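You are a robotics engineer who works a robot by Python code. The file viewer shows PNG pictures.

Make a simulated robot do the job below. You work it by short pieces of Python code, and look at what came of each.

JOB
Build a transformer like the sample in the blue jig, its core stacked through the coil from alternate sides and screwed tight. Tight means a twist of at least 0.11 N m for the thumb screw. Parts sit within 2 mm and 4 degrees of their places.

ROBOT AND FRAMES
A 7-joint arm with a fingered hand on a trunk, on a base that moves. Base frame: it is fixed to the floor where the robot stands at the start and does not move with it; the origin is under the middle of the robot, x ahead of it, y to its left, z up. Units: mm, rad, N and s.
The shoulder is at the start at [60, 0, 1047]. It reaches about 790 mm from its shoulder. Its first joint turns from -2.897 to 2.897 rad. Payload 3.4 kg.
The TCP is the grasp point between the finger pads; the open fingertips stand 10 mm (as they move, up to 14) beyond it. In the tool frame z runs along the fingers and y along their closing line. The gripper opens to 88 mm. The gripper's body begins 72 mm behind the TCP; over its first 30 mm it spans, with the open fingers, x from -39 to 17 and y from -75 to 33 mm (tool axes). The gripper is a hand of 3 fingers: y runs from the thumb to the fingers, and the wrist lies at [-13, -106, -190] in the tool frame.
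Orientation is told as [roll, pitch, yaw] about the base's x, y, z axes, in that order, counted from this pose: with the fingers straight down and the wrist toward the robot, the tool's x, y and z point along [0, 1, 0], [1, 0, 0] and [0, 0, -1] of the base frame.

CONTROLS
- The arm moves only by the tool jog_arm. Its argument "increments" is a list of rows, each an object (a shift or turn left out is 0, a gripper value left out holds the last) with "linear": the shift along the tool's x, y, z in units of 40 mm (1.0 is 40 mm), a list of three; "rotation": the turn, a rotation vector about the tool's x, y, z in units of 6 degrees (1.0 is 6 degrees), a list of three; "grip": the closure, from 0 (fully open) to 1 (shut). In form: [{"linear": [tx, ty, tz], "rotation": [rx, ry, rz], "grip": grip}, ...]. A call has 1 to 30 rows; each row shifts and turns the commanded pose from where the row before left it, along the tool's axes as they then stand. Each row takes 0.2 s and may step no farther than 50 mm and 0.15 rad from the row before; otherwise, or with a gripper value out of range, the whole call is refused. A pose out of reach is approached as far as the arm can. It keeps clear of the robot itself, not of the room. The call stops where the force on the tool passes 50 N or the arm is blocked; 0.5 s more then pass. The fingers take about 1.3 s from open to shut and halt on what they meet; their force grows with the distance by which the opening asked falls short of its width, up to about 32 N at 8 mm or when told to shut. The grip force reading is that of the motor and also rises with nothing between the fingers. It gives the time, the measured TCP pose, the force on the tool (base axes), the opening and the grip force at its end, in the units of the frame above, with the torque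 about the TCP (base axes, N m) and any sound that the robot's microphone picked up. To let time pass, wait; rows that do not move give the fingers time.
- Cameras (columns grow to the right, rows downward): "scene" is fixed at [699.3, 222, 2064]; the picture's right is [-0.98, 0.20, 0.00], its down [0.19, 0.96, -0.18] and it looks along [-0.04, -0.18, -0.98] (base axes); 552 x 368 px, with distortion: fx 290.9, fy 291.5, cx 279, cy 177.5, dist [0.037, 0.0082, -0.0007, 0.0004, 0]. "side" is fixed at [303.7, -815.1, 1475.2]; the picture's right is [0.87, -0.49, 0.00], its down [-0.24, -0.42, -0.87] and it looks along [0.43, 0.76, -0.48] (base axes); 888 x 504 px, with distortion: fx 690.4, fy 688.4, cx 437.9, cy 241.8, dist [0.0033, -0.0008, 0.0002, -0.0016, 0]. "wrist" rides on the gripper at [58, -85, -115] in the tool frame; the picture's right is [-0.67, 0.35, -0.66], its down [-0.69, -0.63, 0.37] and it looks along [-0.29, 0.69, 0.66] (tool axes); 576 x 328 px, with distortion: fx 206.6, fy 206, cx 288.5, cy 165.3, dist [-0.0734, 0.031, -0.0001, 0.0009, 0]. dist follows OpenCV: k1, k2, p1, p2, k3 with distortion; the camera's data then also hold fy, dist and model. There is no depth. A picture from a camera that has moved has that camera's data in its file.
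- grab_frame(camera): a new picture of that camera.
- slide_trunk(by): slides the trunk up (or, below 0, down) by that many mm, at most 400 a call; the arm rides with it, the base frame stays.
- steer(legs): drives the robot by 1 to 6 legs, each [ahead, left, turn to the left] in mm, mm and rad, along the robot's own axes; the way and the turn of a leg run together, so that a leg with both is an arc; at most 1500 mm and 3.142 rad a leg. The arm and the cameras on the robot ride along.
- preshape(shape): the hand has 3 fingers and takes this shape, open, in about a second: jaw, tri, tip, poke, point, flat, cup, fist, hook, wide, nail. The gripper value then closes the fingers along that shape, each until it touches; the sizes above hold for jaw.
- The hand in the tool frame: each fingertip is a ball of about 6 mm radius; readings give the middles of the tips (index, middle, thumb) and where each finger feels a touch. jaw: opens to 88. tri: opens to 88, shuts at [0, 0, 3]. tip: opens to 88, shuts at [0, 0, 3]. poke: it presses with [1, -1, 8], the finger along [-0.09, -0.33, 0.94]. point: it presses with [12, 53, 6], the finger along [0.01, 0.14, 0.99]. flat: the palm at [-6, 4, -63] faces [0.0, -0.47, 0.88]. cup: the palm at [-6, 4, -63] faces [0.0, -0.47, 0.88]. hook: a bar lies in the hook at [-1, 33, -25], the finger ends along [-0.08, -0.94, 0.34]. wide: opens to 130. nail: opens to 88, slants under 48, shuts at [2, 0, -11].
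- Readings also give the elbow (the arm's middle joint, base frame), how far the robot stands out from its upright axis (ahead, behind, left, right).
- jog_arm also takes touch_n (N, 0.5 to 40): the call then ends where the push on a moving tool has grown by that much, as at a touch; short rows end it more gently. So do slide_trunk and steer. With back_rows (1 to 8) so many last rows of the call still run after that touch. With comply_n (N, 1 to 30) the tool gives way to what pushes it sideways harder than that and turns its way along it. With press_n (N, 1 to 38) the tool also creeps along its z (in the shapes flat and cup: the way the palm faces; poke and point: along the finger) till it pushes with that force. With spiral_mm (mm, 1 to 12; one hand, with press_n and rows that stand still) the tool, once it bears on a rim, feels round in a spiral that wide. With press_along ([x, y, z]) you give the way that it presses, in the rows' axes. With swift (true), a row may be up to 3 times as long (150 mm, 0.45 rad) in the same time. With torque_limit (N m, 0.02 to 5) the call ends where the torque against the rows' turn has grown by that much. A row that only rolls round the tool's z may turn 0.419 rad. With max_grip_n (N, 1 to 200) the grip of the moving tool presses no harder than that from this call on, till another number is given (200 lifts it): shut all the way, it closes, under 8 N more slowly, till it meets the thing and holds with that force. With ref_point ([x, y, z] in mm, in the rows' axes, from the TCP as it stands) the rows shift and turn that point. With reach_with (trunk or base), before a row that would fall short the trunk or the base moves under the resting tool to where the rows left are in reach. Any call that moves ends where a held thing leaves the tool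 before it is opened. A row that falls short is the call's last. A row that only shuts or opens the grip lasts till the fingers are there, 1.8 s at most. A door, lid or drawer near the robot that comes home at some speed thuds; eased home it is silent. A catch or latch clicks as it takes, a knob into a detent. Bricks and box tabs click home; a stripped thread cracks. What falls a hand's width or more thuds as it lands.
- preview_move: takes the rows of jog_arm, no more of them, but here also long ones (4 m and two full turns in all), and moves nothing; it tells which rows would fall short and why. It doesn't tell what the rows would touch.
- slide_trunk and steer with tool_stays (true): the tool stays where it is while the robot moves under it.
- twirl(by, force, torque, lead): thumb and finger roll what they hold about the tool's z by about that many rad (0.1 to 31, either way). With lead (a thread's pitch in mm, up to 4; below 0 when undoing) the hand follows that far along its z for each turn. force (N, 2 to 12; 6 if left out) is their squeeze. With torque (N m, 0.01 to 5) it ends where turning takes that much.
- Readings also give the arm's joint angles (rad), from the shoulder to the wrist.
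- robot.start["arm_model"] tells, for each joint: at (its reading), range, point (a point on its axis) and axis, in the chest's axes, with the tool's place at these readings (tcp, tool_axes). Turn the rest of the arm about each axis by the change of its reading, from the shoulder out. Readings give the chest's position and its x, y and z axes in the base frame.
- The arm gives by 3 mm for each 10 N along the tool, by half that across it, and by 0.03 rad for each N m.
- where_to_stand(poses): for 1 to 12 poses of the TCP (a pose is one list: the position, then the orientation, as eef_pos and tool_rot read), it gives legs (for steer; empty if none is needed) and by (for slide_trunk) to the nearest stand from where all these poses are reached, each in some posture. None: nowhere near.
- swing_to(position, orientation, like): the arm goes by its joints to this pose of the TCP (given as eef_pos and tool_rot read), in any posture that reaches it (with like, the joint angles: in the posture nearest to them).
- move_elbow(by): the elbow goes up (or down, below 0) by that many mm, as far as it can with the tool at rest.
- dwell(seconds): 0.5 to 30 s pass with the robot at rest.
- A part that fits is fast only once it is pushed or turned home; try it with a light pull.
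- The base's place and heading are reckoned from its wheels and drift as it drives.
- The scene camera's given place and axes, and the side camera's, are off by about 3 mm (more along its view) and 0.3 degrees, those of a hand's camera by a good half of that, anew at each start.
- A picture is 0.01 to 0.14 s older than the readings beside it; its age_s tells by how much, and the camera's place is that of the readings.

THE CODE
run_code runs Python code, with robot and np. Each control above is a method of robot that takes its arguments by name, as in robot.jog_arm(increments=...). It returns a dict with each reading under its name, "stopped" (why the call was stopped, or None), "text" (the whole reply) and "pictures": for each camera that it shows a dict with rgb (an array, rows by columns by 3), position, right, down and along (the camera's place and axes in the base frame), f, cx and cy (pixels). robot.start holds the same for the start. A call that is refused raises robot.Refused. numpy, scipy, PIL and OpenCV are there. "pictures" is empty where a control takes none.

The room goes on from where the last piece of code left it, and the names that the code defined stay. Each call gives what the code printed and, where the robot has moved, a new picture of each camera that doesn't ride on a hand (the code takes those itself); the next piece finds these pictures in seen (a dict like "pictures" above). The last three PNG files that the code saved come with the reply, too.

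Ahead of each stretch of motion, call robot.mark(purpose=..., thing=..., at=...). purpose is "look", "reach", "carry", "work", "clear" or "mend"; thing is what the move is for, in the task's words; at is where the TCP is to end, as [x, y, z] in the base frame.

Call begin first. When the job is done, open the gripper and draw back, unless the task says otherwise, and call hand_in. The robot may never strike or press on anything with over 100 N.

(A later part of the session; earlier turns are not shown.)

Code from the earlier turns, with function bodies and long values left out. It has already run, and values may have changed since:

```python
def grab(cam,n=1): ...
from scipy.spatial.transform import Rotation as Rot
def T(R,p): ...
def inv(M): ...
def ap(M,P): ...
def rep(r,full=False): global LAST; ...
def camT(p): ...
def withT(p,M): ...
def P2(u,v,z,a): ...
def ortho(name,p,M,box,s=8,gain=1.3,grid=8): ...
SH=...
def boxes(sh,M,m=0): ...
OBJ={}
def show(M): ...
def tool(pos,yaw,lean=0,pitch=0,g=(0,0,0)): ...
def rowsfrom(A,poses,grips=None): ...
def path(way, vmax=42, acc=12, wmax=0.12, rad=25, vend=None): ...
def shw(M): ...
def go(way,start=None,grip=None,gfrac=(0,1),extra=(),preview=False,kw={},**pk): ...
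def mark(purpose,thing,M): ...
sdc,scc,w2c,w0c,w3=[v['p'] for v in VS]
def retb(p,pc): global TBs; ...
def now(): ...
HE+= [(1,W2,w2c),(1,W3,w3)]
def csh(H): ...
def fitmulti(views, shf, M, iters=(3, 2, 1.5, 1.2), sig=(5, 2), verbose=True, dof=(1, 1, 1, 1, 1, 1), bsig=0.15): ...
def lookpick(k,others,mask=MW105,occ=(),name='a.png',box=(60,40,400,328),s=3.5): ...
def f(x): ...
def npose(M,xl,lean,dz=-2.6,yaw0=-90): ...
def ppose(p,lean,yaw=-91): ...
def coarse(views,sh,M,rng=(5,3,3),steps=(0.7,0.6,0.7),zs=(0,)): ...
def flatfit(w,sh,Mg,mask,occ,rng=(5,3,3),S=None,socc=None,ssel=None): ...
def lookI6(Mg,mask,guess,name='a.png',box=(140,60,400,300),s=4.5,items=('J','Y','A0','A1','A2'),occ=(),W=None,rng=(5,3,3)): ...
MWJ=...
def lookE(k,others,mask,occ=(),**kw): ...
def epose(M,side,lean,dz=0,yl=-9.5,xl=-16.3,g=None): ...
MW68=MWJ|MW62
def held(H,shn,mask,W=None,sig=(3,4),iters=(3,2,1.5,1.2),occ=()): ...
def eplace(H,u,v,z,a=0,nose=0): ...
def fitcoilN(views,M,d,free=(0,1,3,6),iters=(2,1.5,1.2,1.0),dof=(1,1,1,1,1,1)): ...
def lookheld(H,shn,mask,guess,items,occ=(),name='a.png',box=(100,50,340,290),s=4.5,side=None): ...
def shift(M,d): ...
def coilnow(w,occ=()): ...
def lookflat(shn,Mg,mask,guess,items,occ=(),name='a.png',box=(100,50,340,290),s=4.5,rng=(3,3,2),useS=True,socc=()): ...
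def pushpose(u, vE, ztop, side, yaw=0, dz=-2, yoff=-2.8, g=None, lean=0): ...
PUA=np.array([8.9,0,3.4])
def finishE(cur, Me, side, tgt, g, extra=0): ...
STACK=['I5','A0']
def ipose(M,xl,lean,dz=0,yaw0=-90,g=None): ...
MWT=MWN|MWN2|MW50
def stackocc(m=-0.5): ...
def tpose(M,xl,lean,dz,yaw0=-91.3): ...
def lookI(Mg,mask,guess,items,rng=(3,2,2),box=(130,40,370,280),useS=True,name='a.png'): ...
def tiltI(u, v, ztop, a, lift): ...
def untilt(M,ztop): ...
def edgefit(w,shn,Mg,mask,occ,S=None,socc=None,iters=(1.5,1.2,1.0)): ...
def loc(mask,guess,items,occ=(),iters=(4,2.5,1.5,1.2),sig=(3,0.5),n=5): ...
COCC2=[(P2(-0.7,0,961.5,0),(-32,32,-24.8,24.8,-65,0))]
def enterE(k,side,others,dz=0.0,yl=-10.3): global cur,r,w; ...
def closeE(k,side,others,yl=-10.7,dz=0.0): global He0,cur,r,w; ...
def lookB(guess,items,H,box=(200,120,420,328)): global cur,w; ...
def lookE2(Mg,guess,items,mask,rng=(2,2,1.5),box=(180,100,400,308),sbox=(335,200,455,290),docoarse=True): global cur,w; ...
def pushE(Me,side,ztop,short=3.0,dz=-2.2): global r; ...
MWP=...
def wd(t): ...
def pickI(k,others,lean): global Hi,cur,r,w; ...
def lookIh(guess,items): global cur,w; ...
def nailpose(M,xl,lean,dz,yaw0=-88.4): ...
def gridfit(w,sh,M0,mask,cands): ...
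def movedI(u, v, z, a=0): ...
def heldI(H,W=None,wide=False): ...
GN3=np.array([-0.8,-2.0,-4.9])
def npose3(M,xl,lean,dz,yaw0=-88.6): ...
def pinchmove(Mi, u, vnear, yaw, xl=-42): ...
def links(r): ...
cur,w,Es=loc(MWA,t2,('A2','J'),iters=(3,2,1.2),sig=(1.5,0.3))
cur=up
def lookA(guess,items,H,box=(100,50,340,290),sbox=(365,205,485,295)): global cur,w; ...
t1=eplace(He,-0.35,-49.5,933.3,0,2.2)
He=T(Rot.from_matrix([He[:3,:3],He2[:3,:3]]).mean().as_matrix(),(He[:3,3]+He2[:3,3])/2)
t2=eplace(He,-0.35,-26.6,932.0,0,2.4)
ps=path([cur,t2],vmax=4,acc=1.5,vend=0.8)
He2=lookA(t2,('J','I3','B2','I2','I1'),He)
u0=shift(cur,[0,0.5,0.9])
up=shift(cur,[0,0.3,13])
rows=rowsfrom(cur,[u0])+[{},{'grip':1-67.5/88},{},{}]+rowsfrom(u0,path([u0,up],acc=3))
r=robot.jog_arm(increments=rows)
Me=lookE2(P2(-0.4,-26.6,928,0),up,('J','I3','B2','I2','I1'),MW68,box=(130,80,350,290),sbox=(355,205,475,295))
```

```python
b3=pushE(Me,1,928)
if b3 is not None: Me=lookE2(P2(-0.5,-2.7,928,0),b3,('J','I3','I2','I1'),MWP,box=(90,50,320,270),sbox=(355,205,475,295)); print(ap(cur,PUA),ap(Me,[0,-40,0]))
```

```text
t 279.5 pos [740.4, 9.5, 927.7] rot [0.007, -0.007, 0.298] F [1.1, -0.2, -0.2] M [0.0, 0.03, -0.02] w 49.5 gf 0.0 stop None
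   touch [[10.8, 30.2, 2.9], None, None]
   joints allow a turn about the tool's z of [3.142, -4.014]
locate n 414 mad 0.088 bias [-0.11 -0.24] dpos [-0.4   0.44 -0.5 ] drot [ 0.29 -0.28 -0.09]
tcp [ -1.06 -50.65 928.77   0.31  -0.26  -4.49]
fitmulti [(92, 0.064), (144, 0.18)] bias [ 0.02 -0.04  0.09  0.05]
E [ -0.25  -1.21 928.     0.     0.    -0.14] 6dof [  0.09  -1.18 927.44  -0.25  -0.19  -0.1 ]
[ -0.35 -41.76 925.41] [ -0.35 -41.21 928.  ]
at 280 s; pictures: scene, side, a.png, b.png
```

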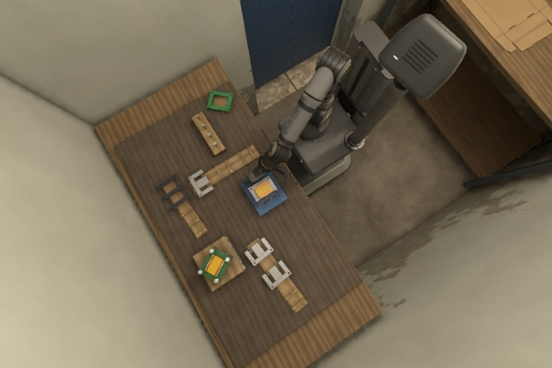

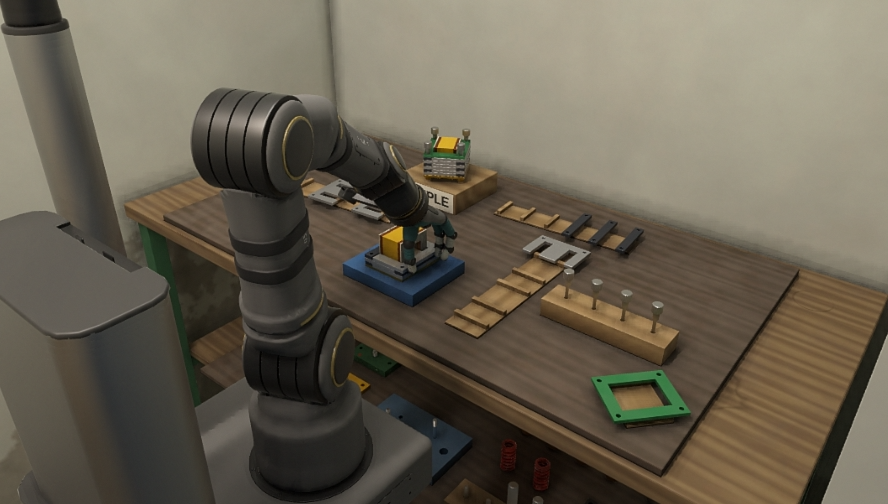

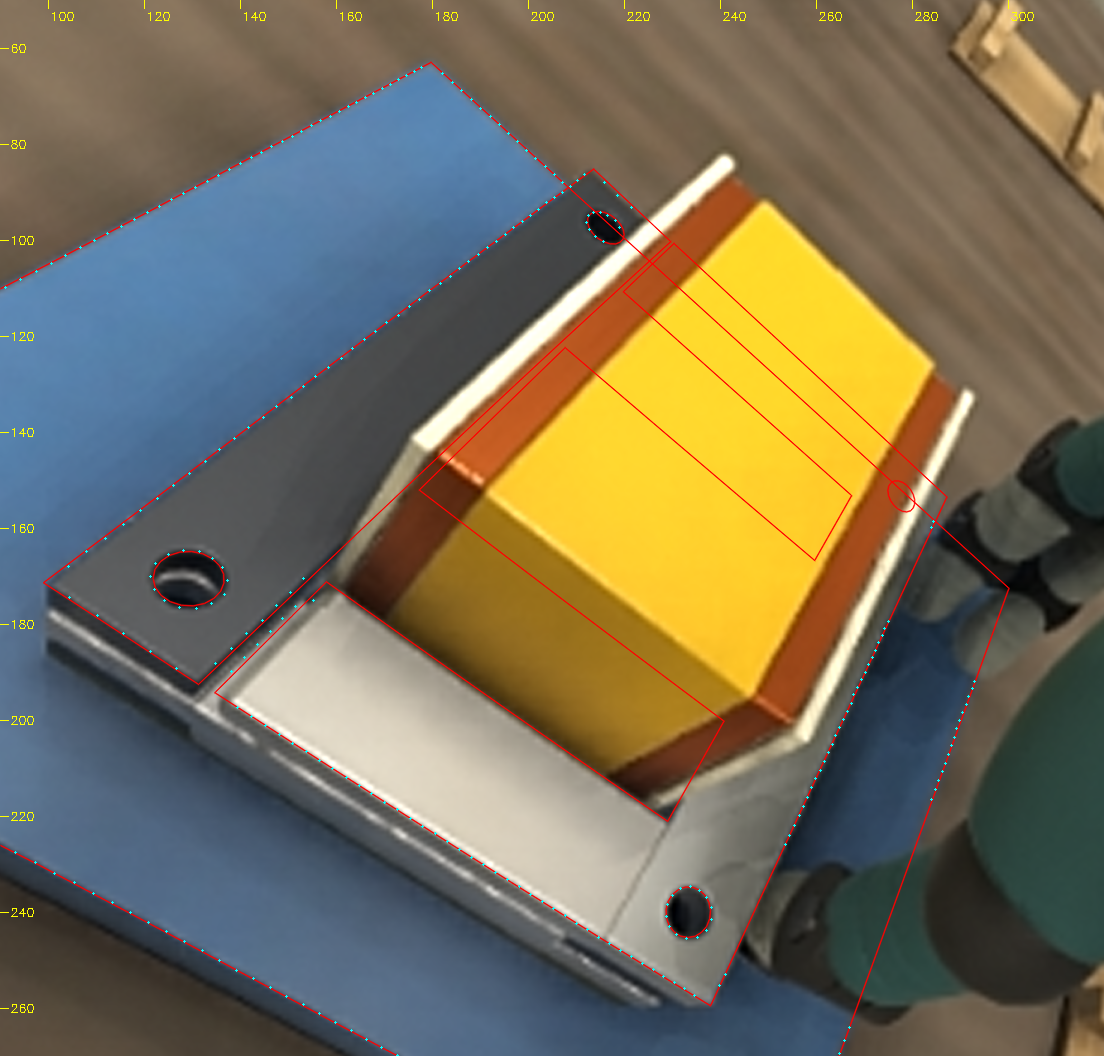

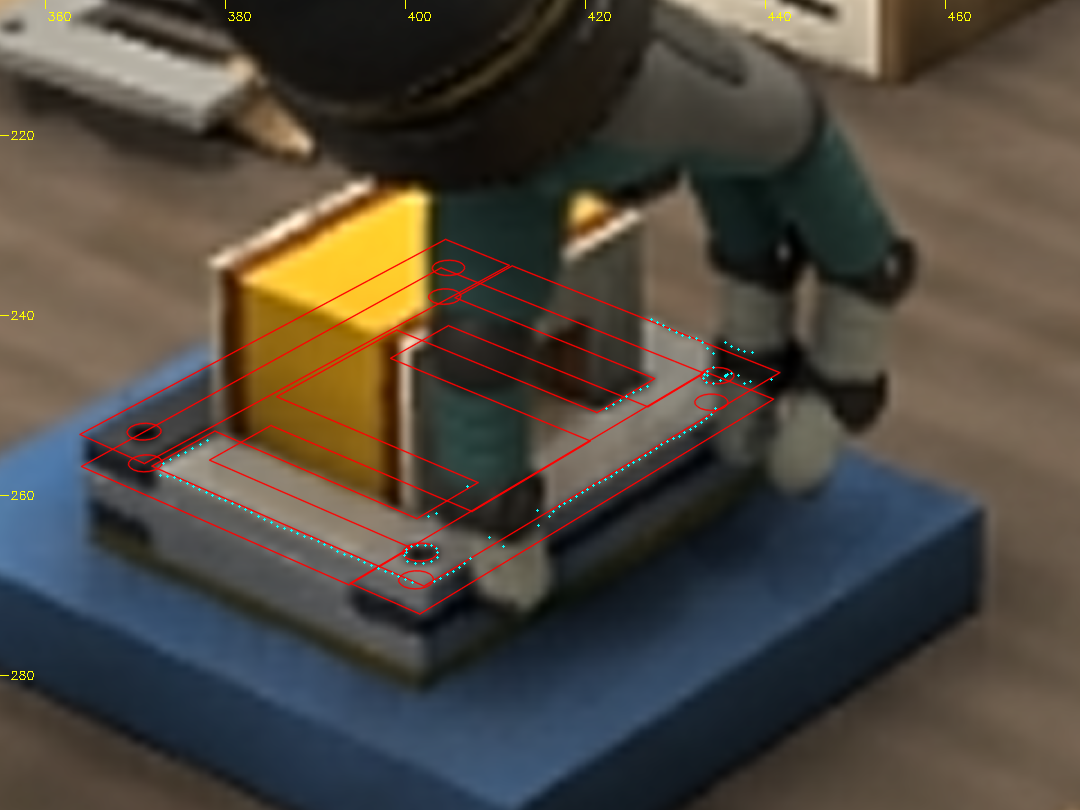

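```python
tE=P2(-0.4,0.25,928,0)
tg=finishE(cur,Me,1,tE,PUA,-0.1); print(tg[:3,3]-cur[:3,3])
r=robot.jog_arm(increments=rowsfrom(cur,path([cur,tg],acc=0.6))+[{},{}]); rep(r)
Me=lookE2(tE,tg,('J','I2','I1'),MWP,rng=(1,1,0.7),box=(90,50,320,270),sbox=(355,205,475,295)); print(ap(cur,PUA),ap(Me,[0,-40,0]))
S=withT(grab('side',6),camT(sdc))
Mi,E=edgefit(w,'I',OBJ['I3'][1],MWP,COCC2)
M6,_=fitmulti([(w,MWP,COCC2,1,None),(S,None,COCC2,1,None)],SH['I'],Mi,iters=(1.2,1.0),sig=(3,1),verbose=False); print(show(M6))
ortho('b.png',w,P2(0,0,928,0),(-56,-48,-20,48),10,grid=4)
```

```text
[-0.03  1.36  0.  ]
t 280.6 pos [741.0, 10.2, 926.2] rot [0.007, -0.007, 0.309] F [-0.2, -0.3, -0.6] M [-0.01, 0.03, 0.02] w 49.3 gf 0.1 stop None
   mean force [0.31, -0.43, -0.28]
   touch [None, None, [5.4, -32.3, 0.8]]
   joints allow a turn about the tool's z of [3.142, -4.014]
locate n 315 mad 0.081 bias [-0.06 -0.24] dpos [-0.28 -0.64 -0.02] drot [-0.01 -0.03  0.39]
tcp [ -0.88 -49.4  928.81   0.3   -0.29  -3.96]
fitmulti [(91, 0.062), (145, 0.144)] bias [-0.2  -0.09  0.07  0.01]
E [ -0.27  -0.72 928.     0.     0.    -0.13] 6dof [ -0.05  -0.71 927.62  -0.26  -0.23  -0.11]
[ -0.25 -40.5  925.46] [ -0.36 -40.72 928.  ]
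fitmulti [(104, 0.105)] bias [-0.41 -0.13]
fit [ -0.4   32.06 928.     0.     0.    -0.65]
[ -0.09  32.13 927.39   0.67  -0.32  -0.73]
at 281 s; pictures: scene, side, a.png, b.png
```

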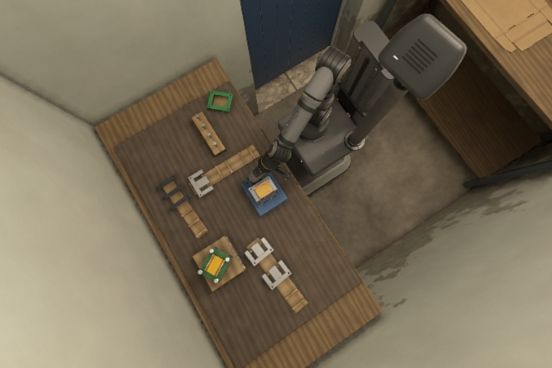

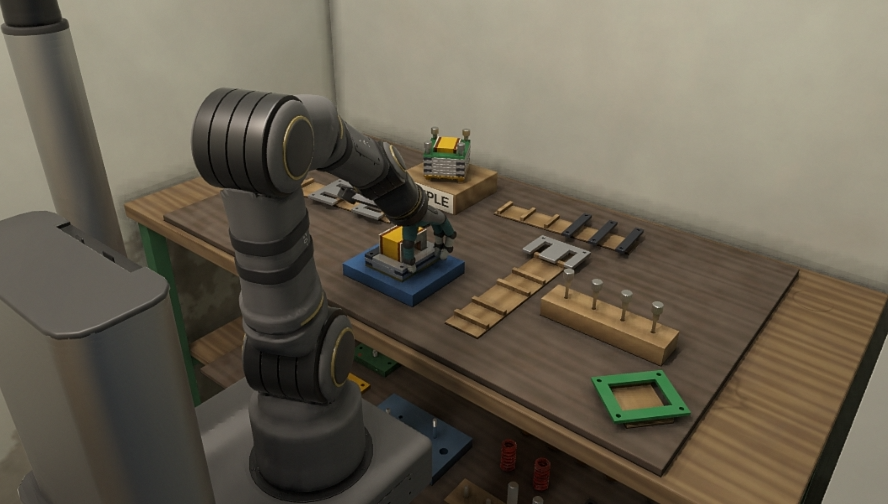

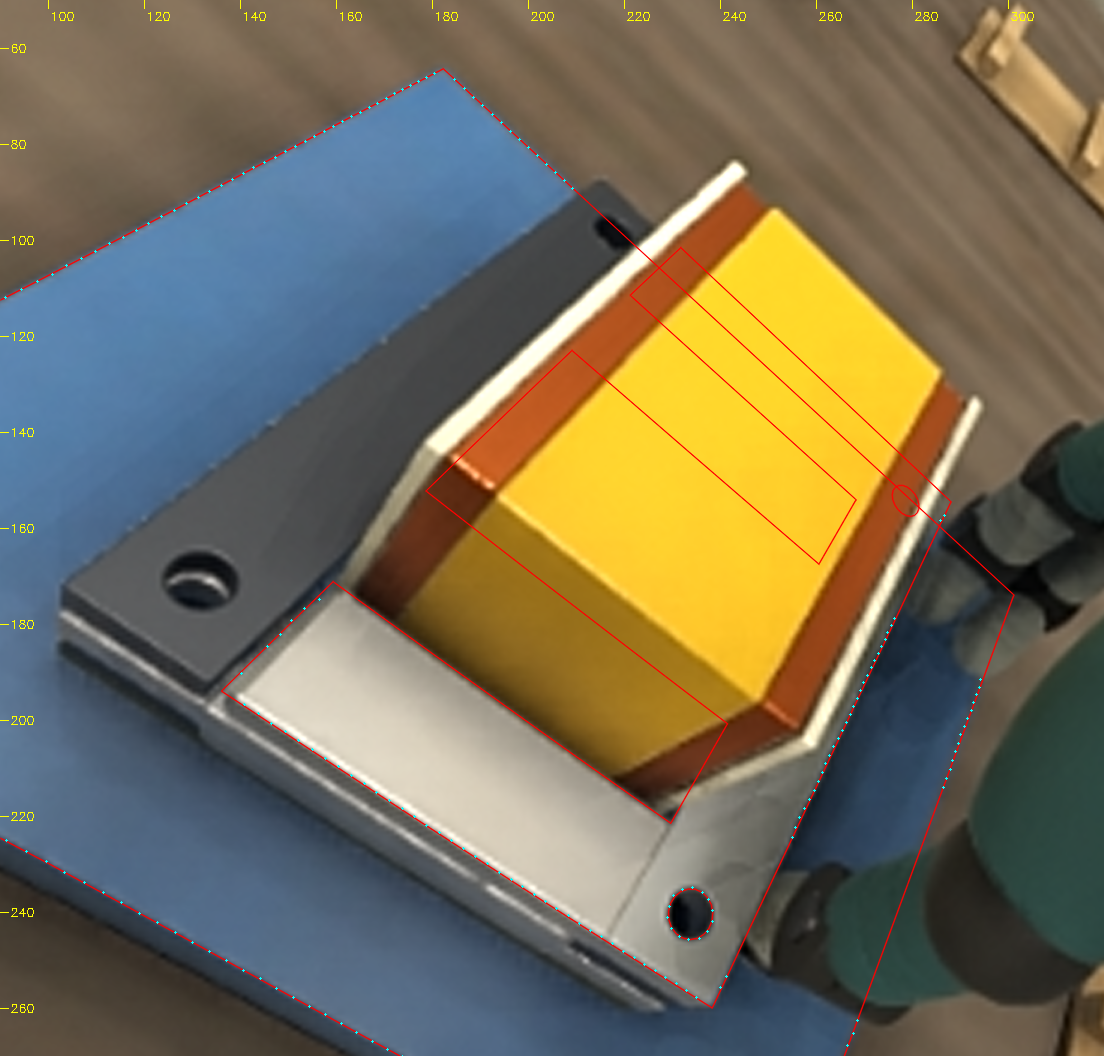

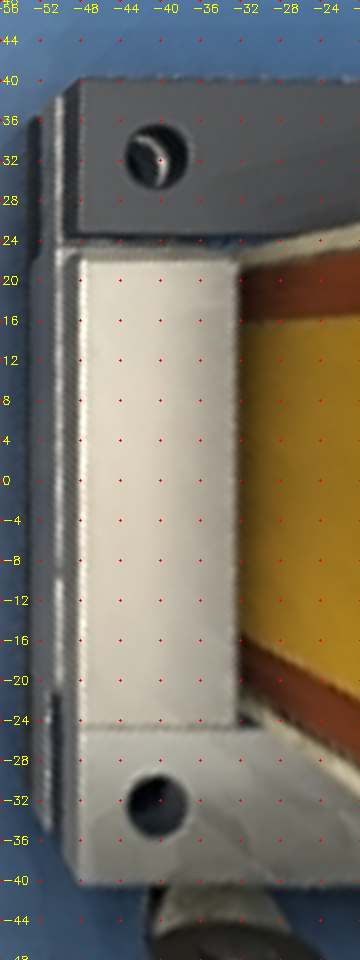

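```python
tg=shift(cur,[-0.1,0.95,0])
r=robot.jog_arm(increments=rowsfrom(cur,[tg])+[{},{}]); rep(r)
Me=lookE2(tE,tg,('J','I2','I1'),MWP,rng=(1,1,0.7),box=(90,50,320,270),sbox=(355,205,475,295)); print(ap(cur,PUA),ap(Me,[0,-40,0]))
Mi,E=edgefit(w,'I',OBJ['I3'][1],MWP,COCC2)
ortho('b.png',w,P2(0,0,927.8,0),(-56,-48,56,48),9,grid=4)
```

```text
t 281.8 pos [740.1, 11.4, 927.0] rot [0.007, -0.007, 0.309] F [1.2, -2.4, 0.1] M [0.0, 0.02, -0.01] w 53.1 gf 4.4 stop None
   mean force [0.13, -0.92, -0.05]
   touch [[9.9, 30.5, 2.0], None, [5.9, -33.0, 2.4]]
   joints allow a turn about the tool's z of [3.142, -4.014]
locate n 318 mad 0.073 bias [-0.04 -0.18] dpos [0.14 0.07 0.12] drot [ 0.    0.01 -0.03]
tcp [ -0.89 -48.42 928.91   0.31  -0.28  -3.99]
fitmulti [(70, 0.063), (130, 0.11)] bias [-0.39 -0.1   0.09  0.04]
E [ -0.38   0.29 928.     0.     0.     0.01] 6dof [ -0.11   0.23 927.75  -0.2   -0.46  -0.05]
[ -0.26 -39.52 925.56] [ -0.37 -39.71 928.  ]
fitmulti [(109, 0.167)] bias [-0.   -0.09]
fit [ -0.32  32.13 928.     0.     0.    -0.2 ]
at 282 s; pictures: scene, side, a.png, b.png
```

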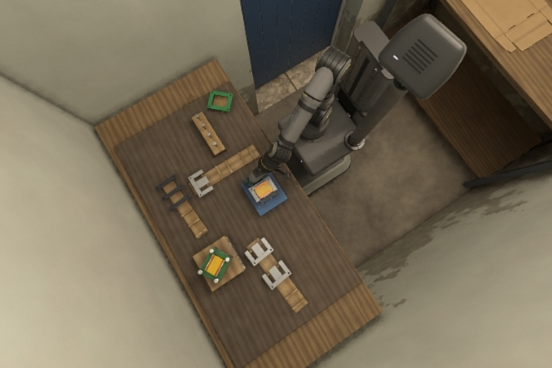

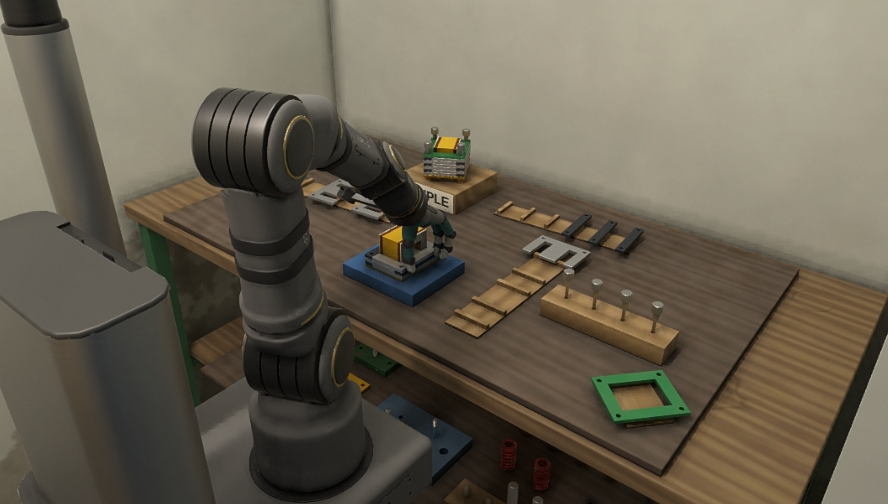

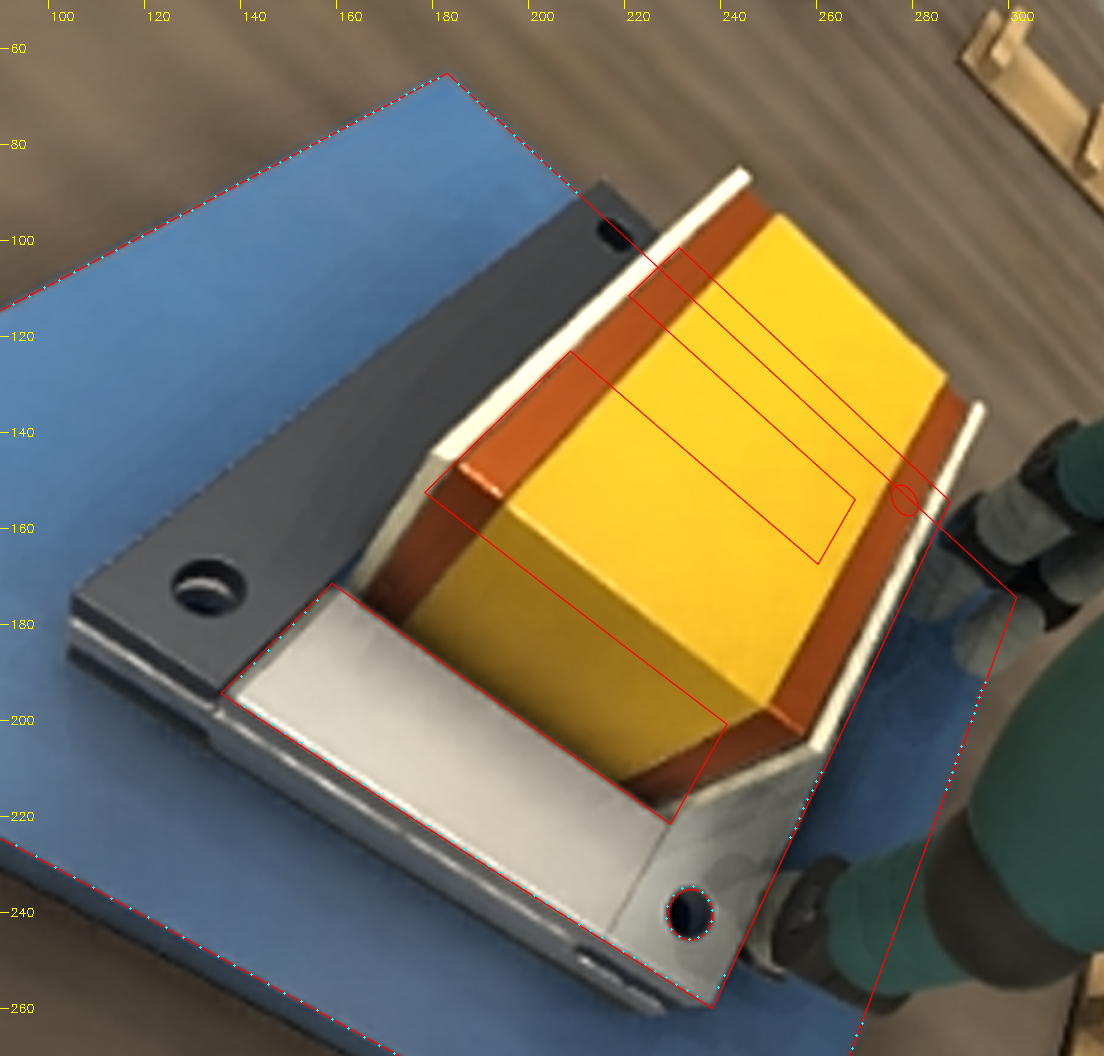

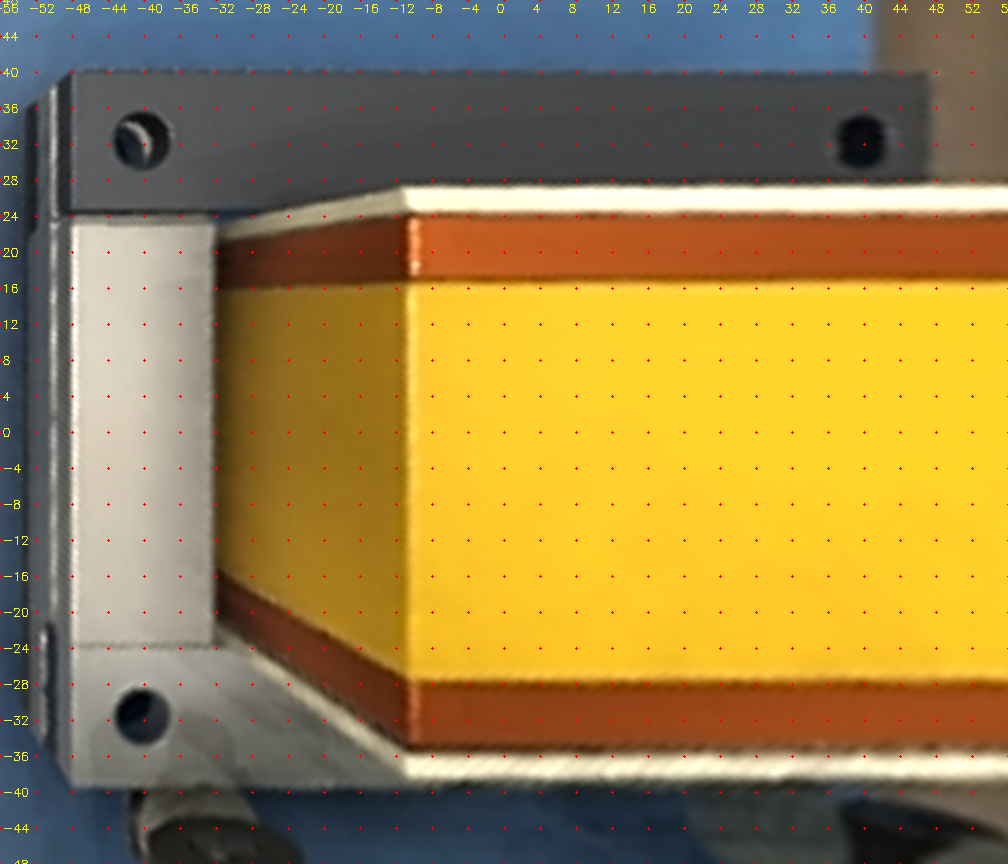

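```python
OBJ['A1']=('E',P2(-0.3,0.28,927.85,0)); OBJ['I3']=('I',P2(-0.3,32.13,927.85,-0.2)); STACK.append('A1')
SHD=np.array([-332.5,-141,996.])
def nail_pick_pose(M,lean,dz=0): return tool(ap(M,[0,0,-2.4+dz]),show(M)[5]-89.0,lean,0,np.array([-0.5,-2.3,-4.9]))
for k in ('I2','I1','I0'):
    print(k,[(ln,round(wd(nail_pick_pose(OBJ[k][1],ln)))) for ln in (20,22,24,26)])
LI=24
hov=nail_pick_pose(OBJ['I2'][1],LI,27)
c1=shift(cur,[0,-10,8]); c2=tool([30,-80,970],-10,2); c3=tool([200,-130,960],-62,18)
mark('reach','I plate',nail_pick_pose(OBJ['I2'][1],LI))
go([c1,c2,c3,hov],start=cur,preview=True,vmax=46,wmax=0.14,acc=11,rad=20)
```

```text
I2 [(20, 568), (22, 561), (24, 555), (26, 549)]
I1 [(20, 566), (22, 559), (24, 553), (26, 547)]
I0 [(20, 568), (22, 562), (24, 556), (26, 550)]
15 every row is in reach
fingertips at the last pose, as now bent (base frame): [[1086.0, 7.0, 918.0], [1075.0, 1.0, 913.0], [1054.0, 61.0, 916.0]]
at 282 s; pictures: scene, side
```

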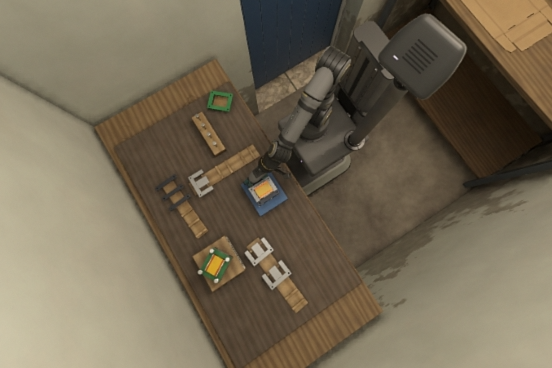

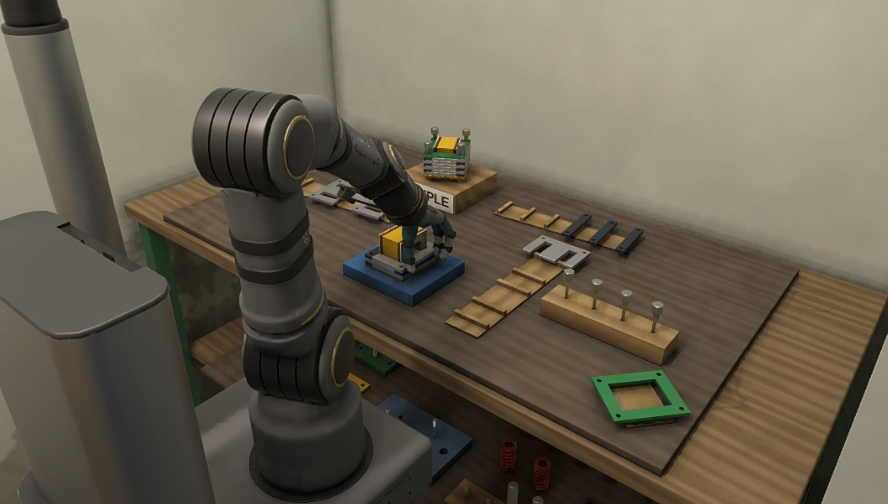

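```python
hov=nail_pick_pose(OBJ['I2'][1],LI,33)
r=go([c1,c2,c3,hov],start=cur,vmax=46,wmax=0.14,acc=11,rad=20,vend=8)
r=robot.preshape(shape='nail'); rep(r); print(links(r)[3])
w,cur=lookE('I2',('I1','I0','A2'),MWJ,box=(160,60,400,328),s=4)
def nail_descend(k,others,lean):
    global cur,w,r
    gp=nail_pick_pose(OBJ[k][1],lean,0.8)
    ps=path([cur,gp],vmax=6,acc=1.0,vend=2)
    r=robot.jog_arm(increments=rowsfrom(cur,ps,[1-25/88]*len(ps))+[{}]); rep(r)
    w,cur=lookE(k,others,MWT,box=(190,110,350,270),s=6)
    gp=nail_pick_pose(OBJ[k][1],lean); d=gp[:3,3]-cur[:3,3]; print('corr',d); return gp
gp=nail_descend('I2',('I1','I0','A2'),LI)
```

```text
t 282.7 pos [742.3, 6.0, 932.0] rot [0.009, -0.004, 0.311] F [0.3, 0.6, 0.1] M [0.0, 0.02, -0.02] w 49.3 gf 0.0 stop stopped in row 3: the held thing left the tool; the commanded pose is now the measured one
   joints allow a turn about the tool's z of [2.618, -4.014]
   stopped in row 3 the held thing left the tool; the commanded pose is now the measured one
  now [ -2.27 -53.59 932.2    0.44  -0.15  -3.88] err [-312.67   95.47    5.38] q [-0.43 -0.29 -0.07  2.42 -0.61  0.48  0.9 ] tips [[4.8, 30.1, 4.0], [-9.4, 31.4, 2.5], [0.6, -32.4, 3.5]]
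t 283.6 pos [742.4, 5.9, 932.0] rot [0.009, -0.004, 0.311] F [-0.2, 1.6, 0.4] M [0.01, -0.02, -0.01] w 76.1 gf 0.0 stop None
[-370.49 -164.83 1256.94]
locate n 141 mad 0.171 bias [-0.05  0.06] dpos [-17.63   1.74   5.21] drot [ 0.23  0.   -0.01]
fit n 112 mad 0.11 bias [-0.06 -0.1 ] sd [   0.75    0.13 1000.    570.    570.      0.32]
I2 moved [ 8.83 -0.15  0.    0.    0.   -0.94] tcp [-19.91 -51.45 937.08   0.72  -0.1   -3.9 ]
Traceback (most recent call last):
  File "code152", line 13, in <module>
    gp=nail_descend('I2',('I1','I0','A2'),LI)
  File "code152", line 10, in nail_descend
    r=robot.jog_arm(increments=rowsfrom(cur,ps,[1-25/88]*len(ps))+[{}]); rep(r)
Refused: the rows must be a list of 1 to 30 entries
at 286 s; pictures: scene, side, a.png
```

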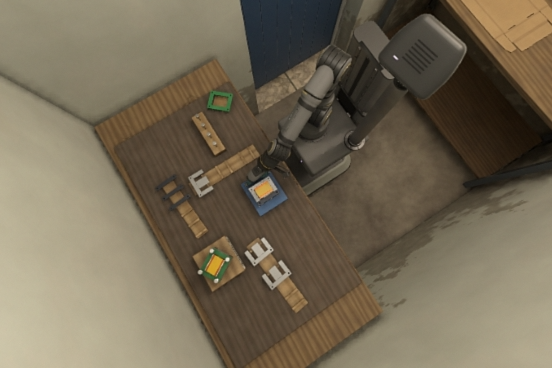

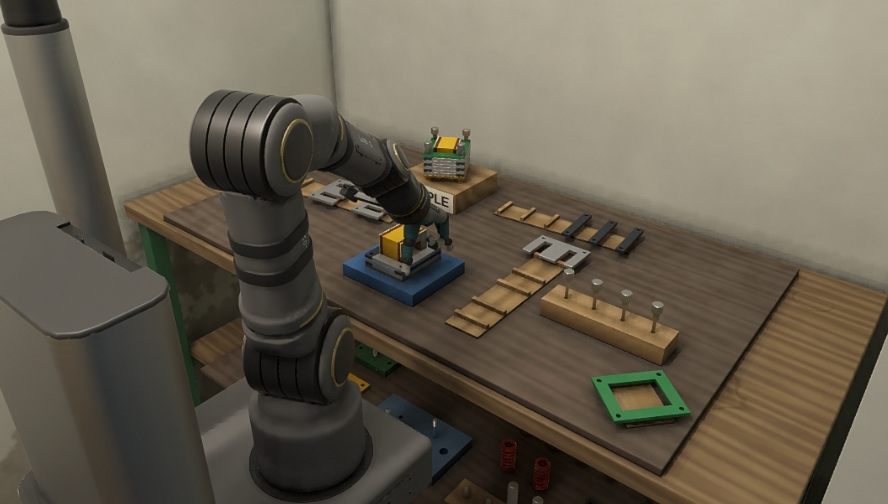

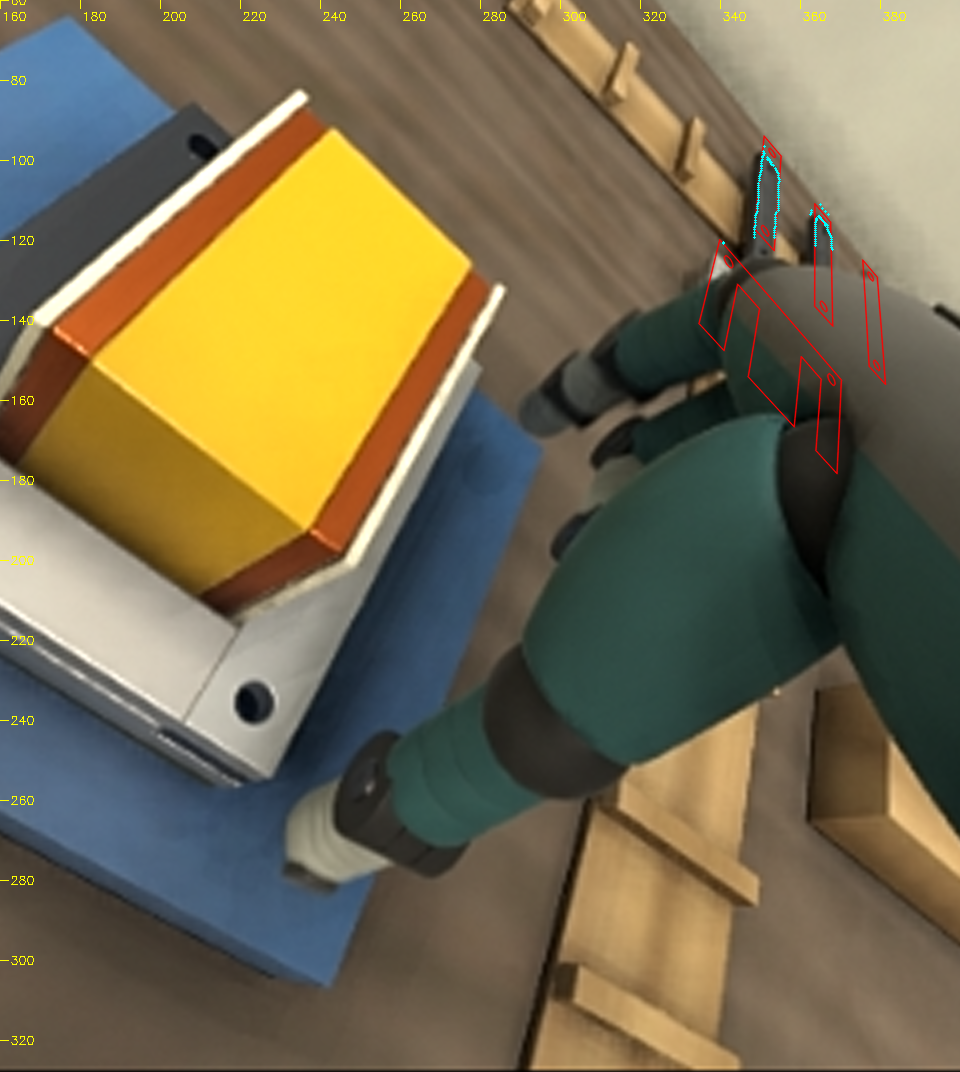

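```python
HE.pop(); retb(HE[-1][1],HE[-1][2])
OBJ['I2']=('I',OBJ['I2'][1]@inv(P2(8.83,-0.15,0,-0.94))); print(show(OBJ['I2'][1]))
_go=go
def go(way,**k):
    r=_go(way,**k)
    if r is not None and r['stopped'] and not k.get('kw',{}).get('touch_n'): raise RuntimeError('stopped: '+r['stopped'])
    return r
def jog(rows,ok=False,**k):
    r=robot.jog_arm(increments=rows,**k); rep(r)
    if r['stopped'] and not ok: raise RuntimeError('stopped: '+r['stopped'])
    return r
Me=lookE2(OBJ['A1'][1],now(),('J','I3','I2','I1'),MWJ,rng=(1,1,0.7),box=(90,50,320,270),sbox=(355,205,475,295))
```

```text
[ 307.74 -147.01  900.49    0.      0.      4.42]
locate n 377 mad 0.102 bias [-0.02 -0.18] dpos [ 0.78 -0.17  0.79] drot [-0.04 -0.06  0.02]
tcp [ -1.34 -53.87 933.04   0.45  -0.18  -3.86]
fitmulti [(121, 0.055), (126, 0.142)] bias [-0.37 -0.11 -0.04  0.06]
E [ -0.35   0.16 927.85   0.     0.    -0.04] 6dof [ -0.21   0.16 927.35  -0.48   0.18  -0.11]
at 289 s; pictures: a.png, b.png
```

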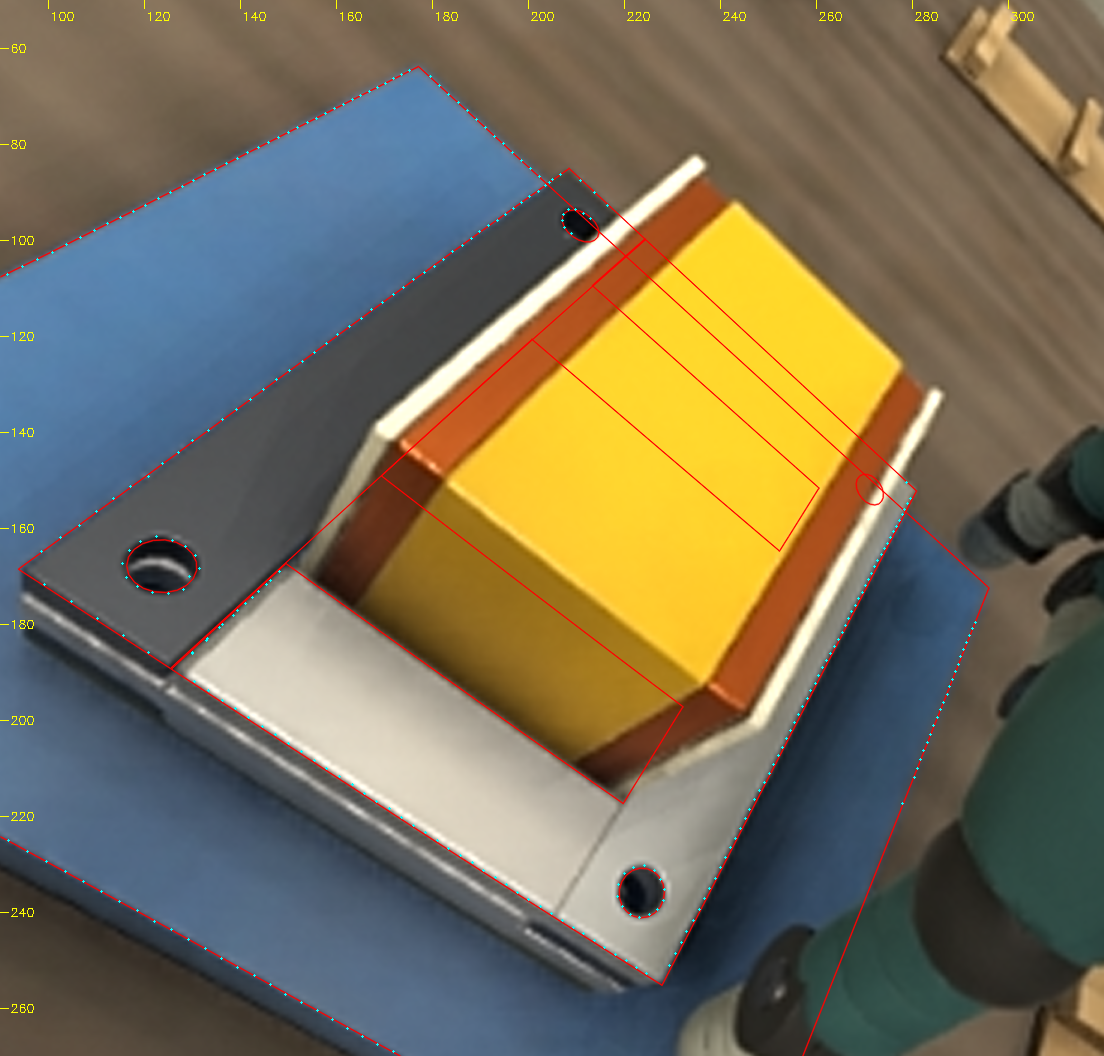

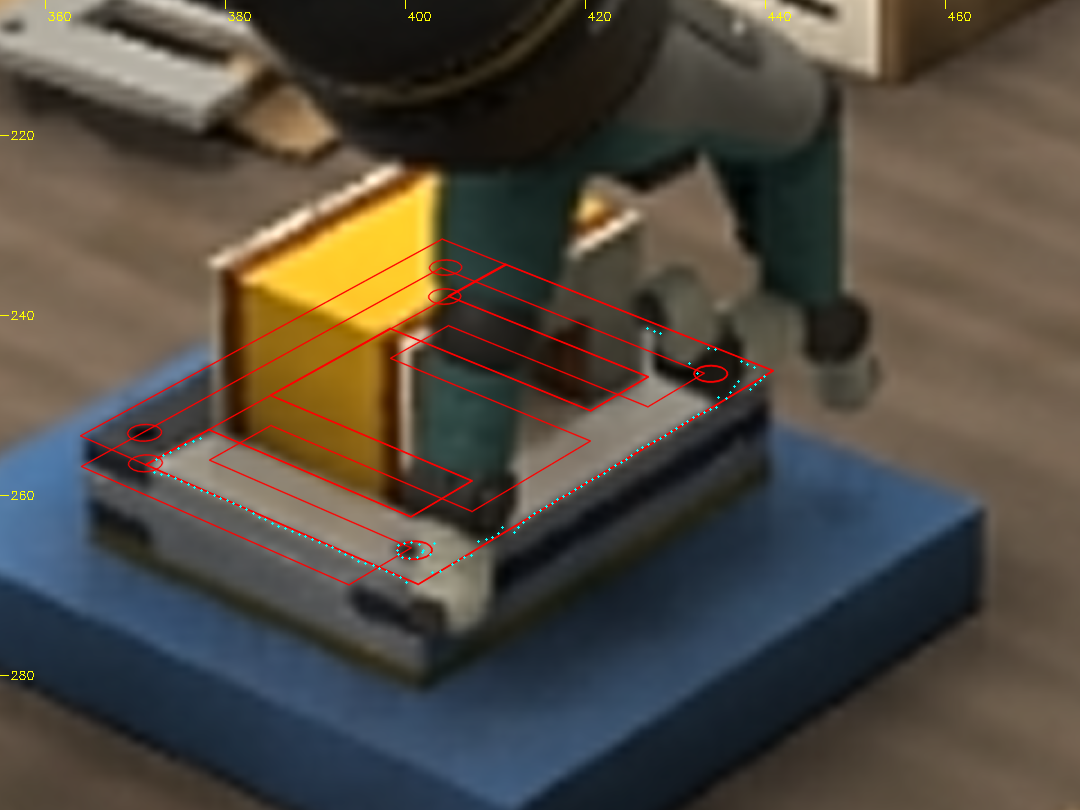

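```python
hov=nail_pick_pose(OBJ['I2'][1],LI,16)
c1=shift(cur,[2,-8,8]); c2=tool([35,-80,968],-10,2); c3=tool([200,-130,955],-62,18); c4=shift(hov,[-8,0,14])
r=go([c1,c2,c3,c4,hov],start=cur,vmax=46,wmax=0.14,acc=11,rad=18,vend=7,grip=1-25/88,gfrac=(0.15,1),extra=[{}]); print(links(r)[3])
w,cur=lookE('I2',('I1','I0','A2'),MWT,box=(160,60,400,328),s=4)
```

```text
t 294.9 pos [1066.4, 32.3, 910.1] rot [0.42, -0.003, -1.105] F [-0.1, 0.2, 0.5] M [0.03, -0.02, -0.04] w 23.6 gf 0.0 stop None
   joints allow a turn about the tool's z of [0.0, -2.793]
  now [ 311.19 -149.81  911.09   23.96    0.06  -84.79] err [ 0.8  -0.75  1.27] q [-0.25  1.04 -0.22  0.72 -0.55  1.11  1.97] tips [[1.8, 18.0, -10.0], [-6.6, -3.4, -39.0], [0.7, -19.6, -11.0]]
[ -95.38  -92.17 1100.62]
locate n 230 mad 0.113 bias [-0.03  0.09] dpos [-0.59  1.01 -0.91] drot [-0.11  0.34  0.02]
fit n 62 mad 0.075 bias [-0.07  0.02] sd [   0.12    0.1  1000.    570.    570.      0.22]
I2 moved [-0.19 -0.13  0.    0.    0.    0.17] tcp [ 309.89 -149.04  910.33   23.62   -0.02  -84.77]
at 295 s; pictures: scene, side, a.png
```

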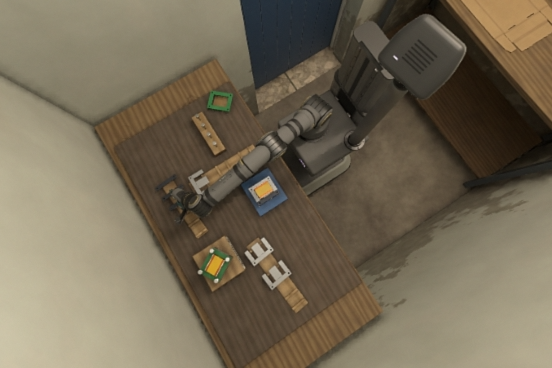

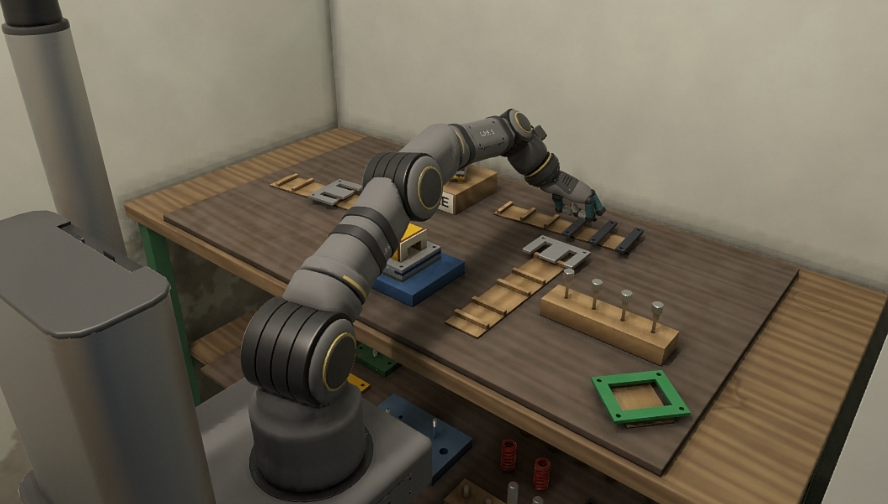

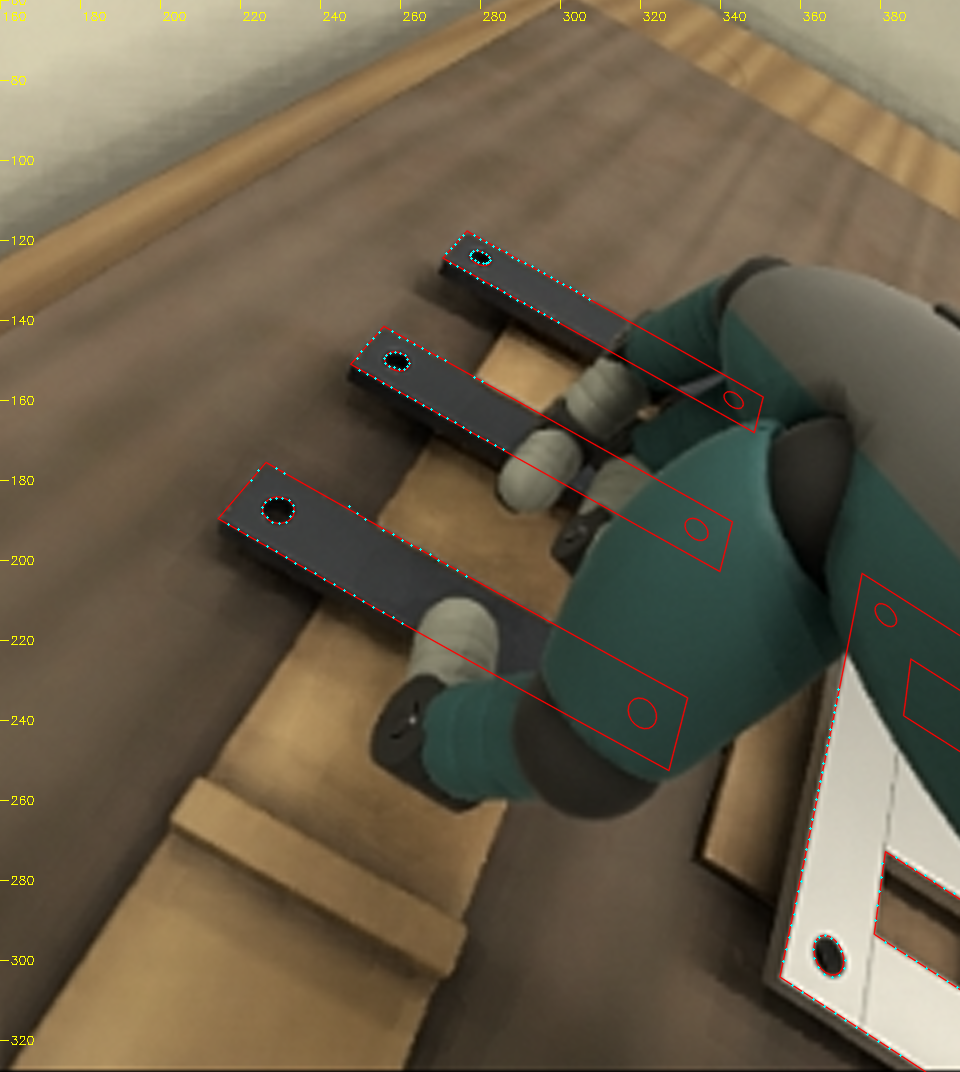

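```python
import inspect
print('cur',shw(cur)); print('LI',LI,'GN3',GN3)
for k in OBJ: print(k,OBJ[k][0],show(OBJ[k][1]).round(2))
from PIL import Image
Image.fromarray(grab('side',3)['rgb']).save('a.png'); Image.fromarray(grab('wrist',3)['rgb']).resize((1152,656)).save('b.png'); Image.fromarray(grab('scene',3)['rgb']).resize((1104,736)).save('c.png')
```

```text
cur [ 309.89 -149.04  910.33   23.62   -0.02  -84.77]
LI 24 GN3 [-0.8 -2.  -4.9]
J J [  0.   0. 905.   0.   0.   0.]
A0 E [ -0.64   0.13 916.     0.     0.     0.29]
B0 E [ 142.59  178.78  900.73    0.      0.   -174.35]
A1 E [ -0.3    0.28 927.85   0.     0.     0.  ]
B1 E [ 131.75  288.18  900.73    0.      0.   -174.23]
A2 E [ 189.51 -169.12  900.98    0.      0.     89.86]
B2 E [ -0.9   -0.15 922.     0.     0.   180.  ]
I0 I [ 315.35 -246.78  900.49    0.      0.      4.27]
I1 I [ 311.44 -196.93  900.49    0.      0.      4.32]
I2 I [ 307.56 -147.15  900.49    0.      0.      4.59]
I3 I [ -0.3   32.13 927.85   0.     0.    -0.2 ]
I4 I [ -0.36 -31.95 922.     0.     0.   180.  ]
I5 I [ -0.38  32.09 916.     0.     0.     0.05]
G G [ -50.16 -432.78  900.53    0.      0.    -42.11]
Y Y [ -0.44   0.32 910.     0.     0.     0.01]
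at 295 s; pictures: a.png, b.png, c.png
```

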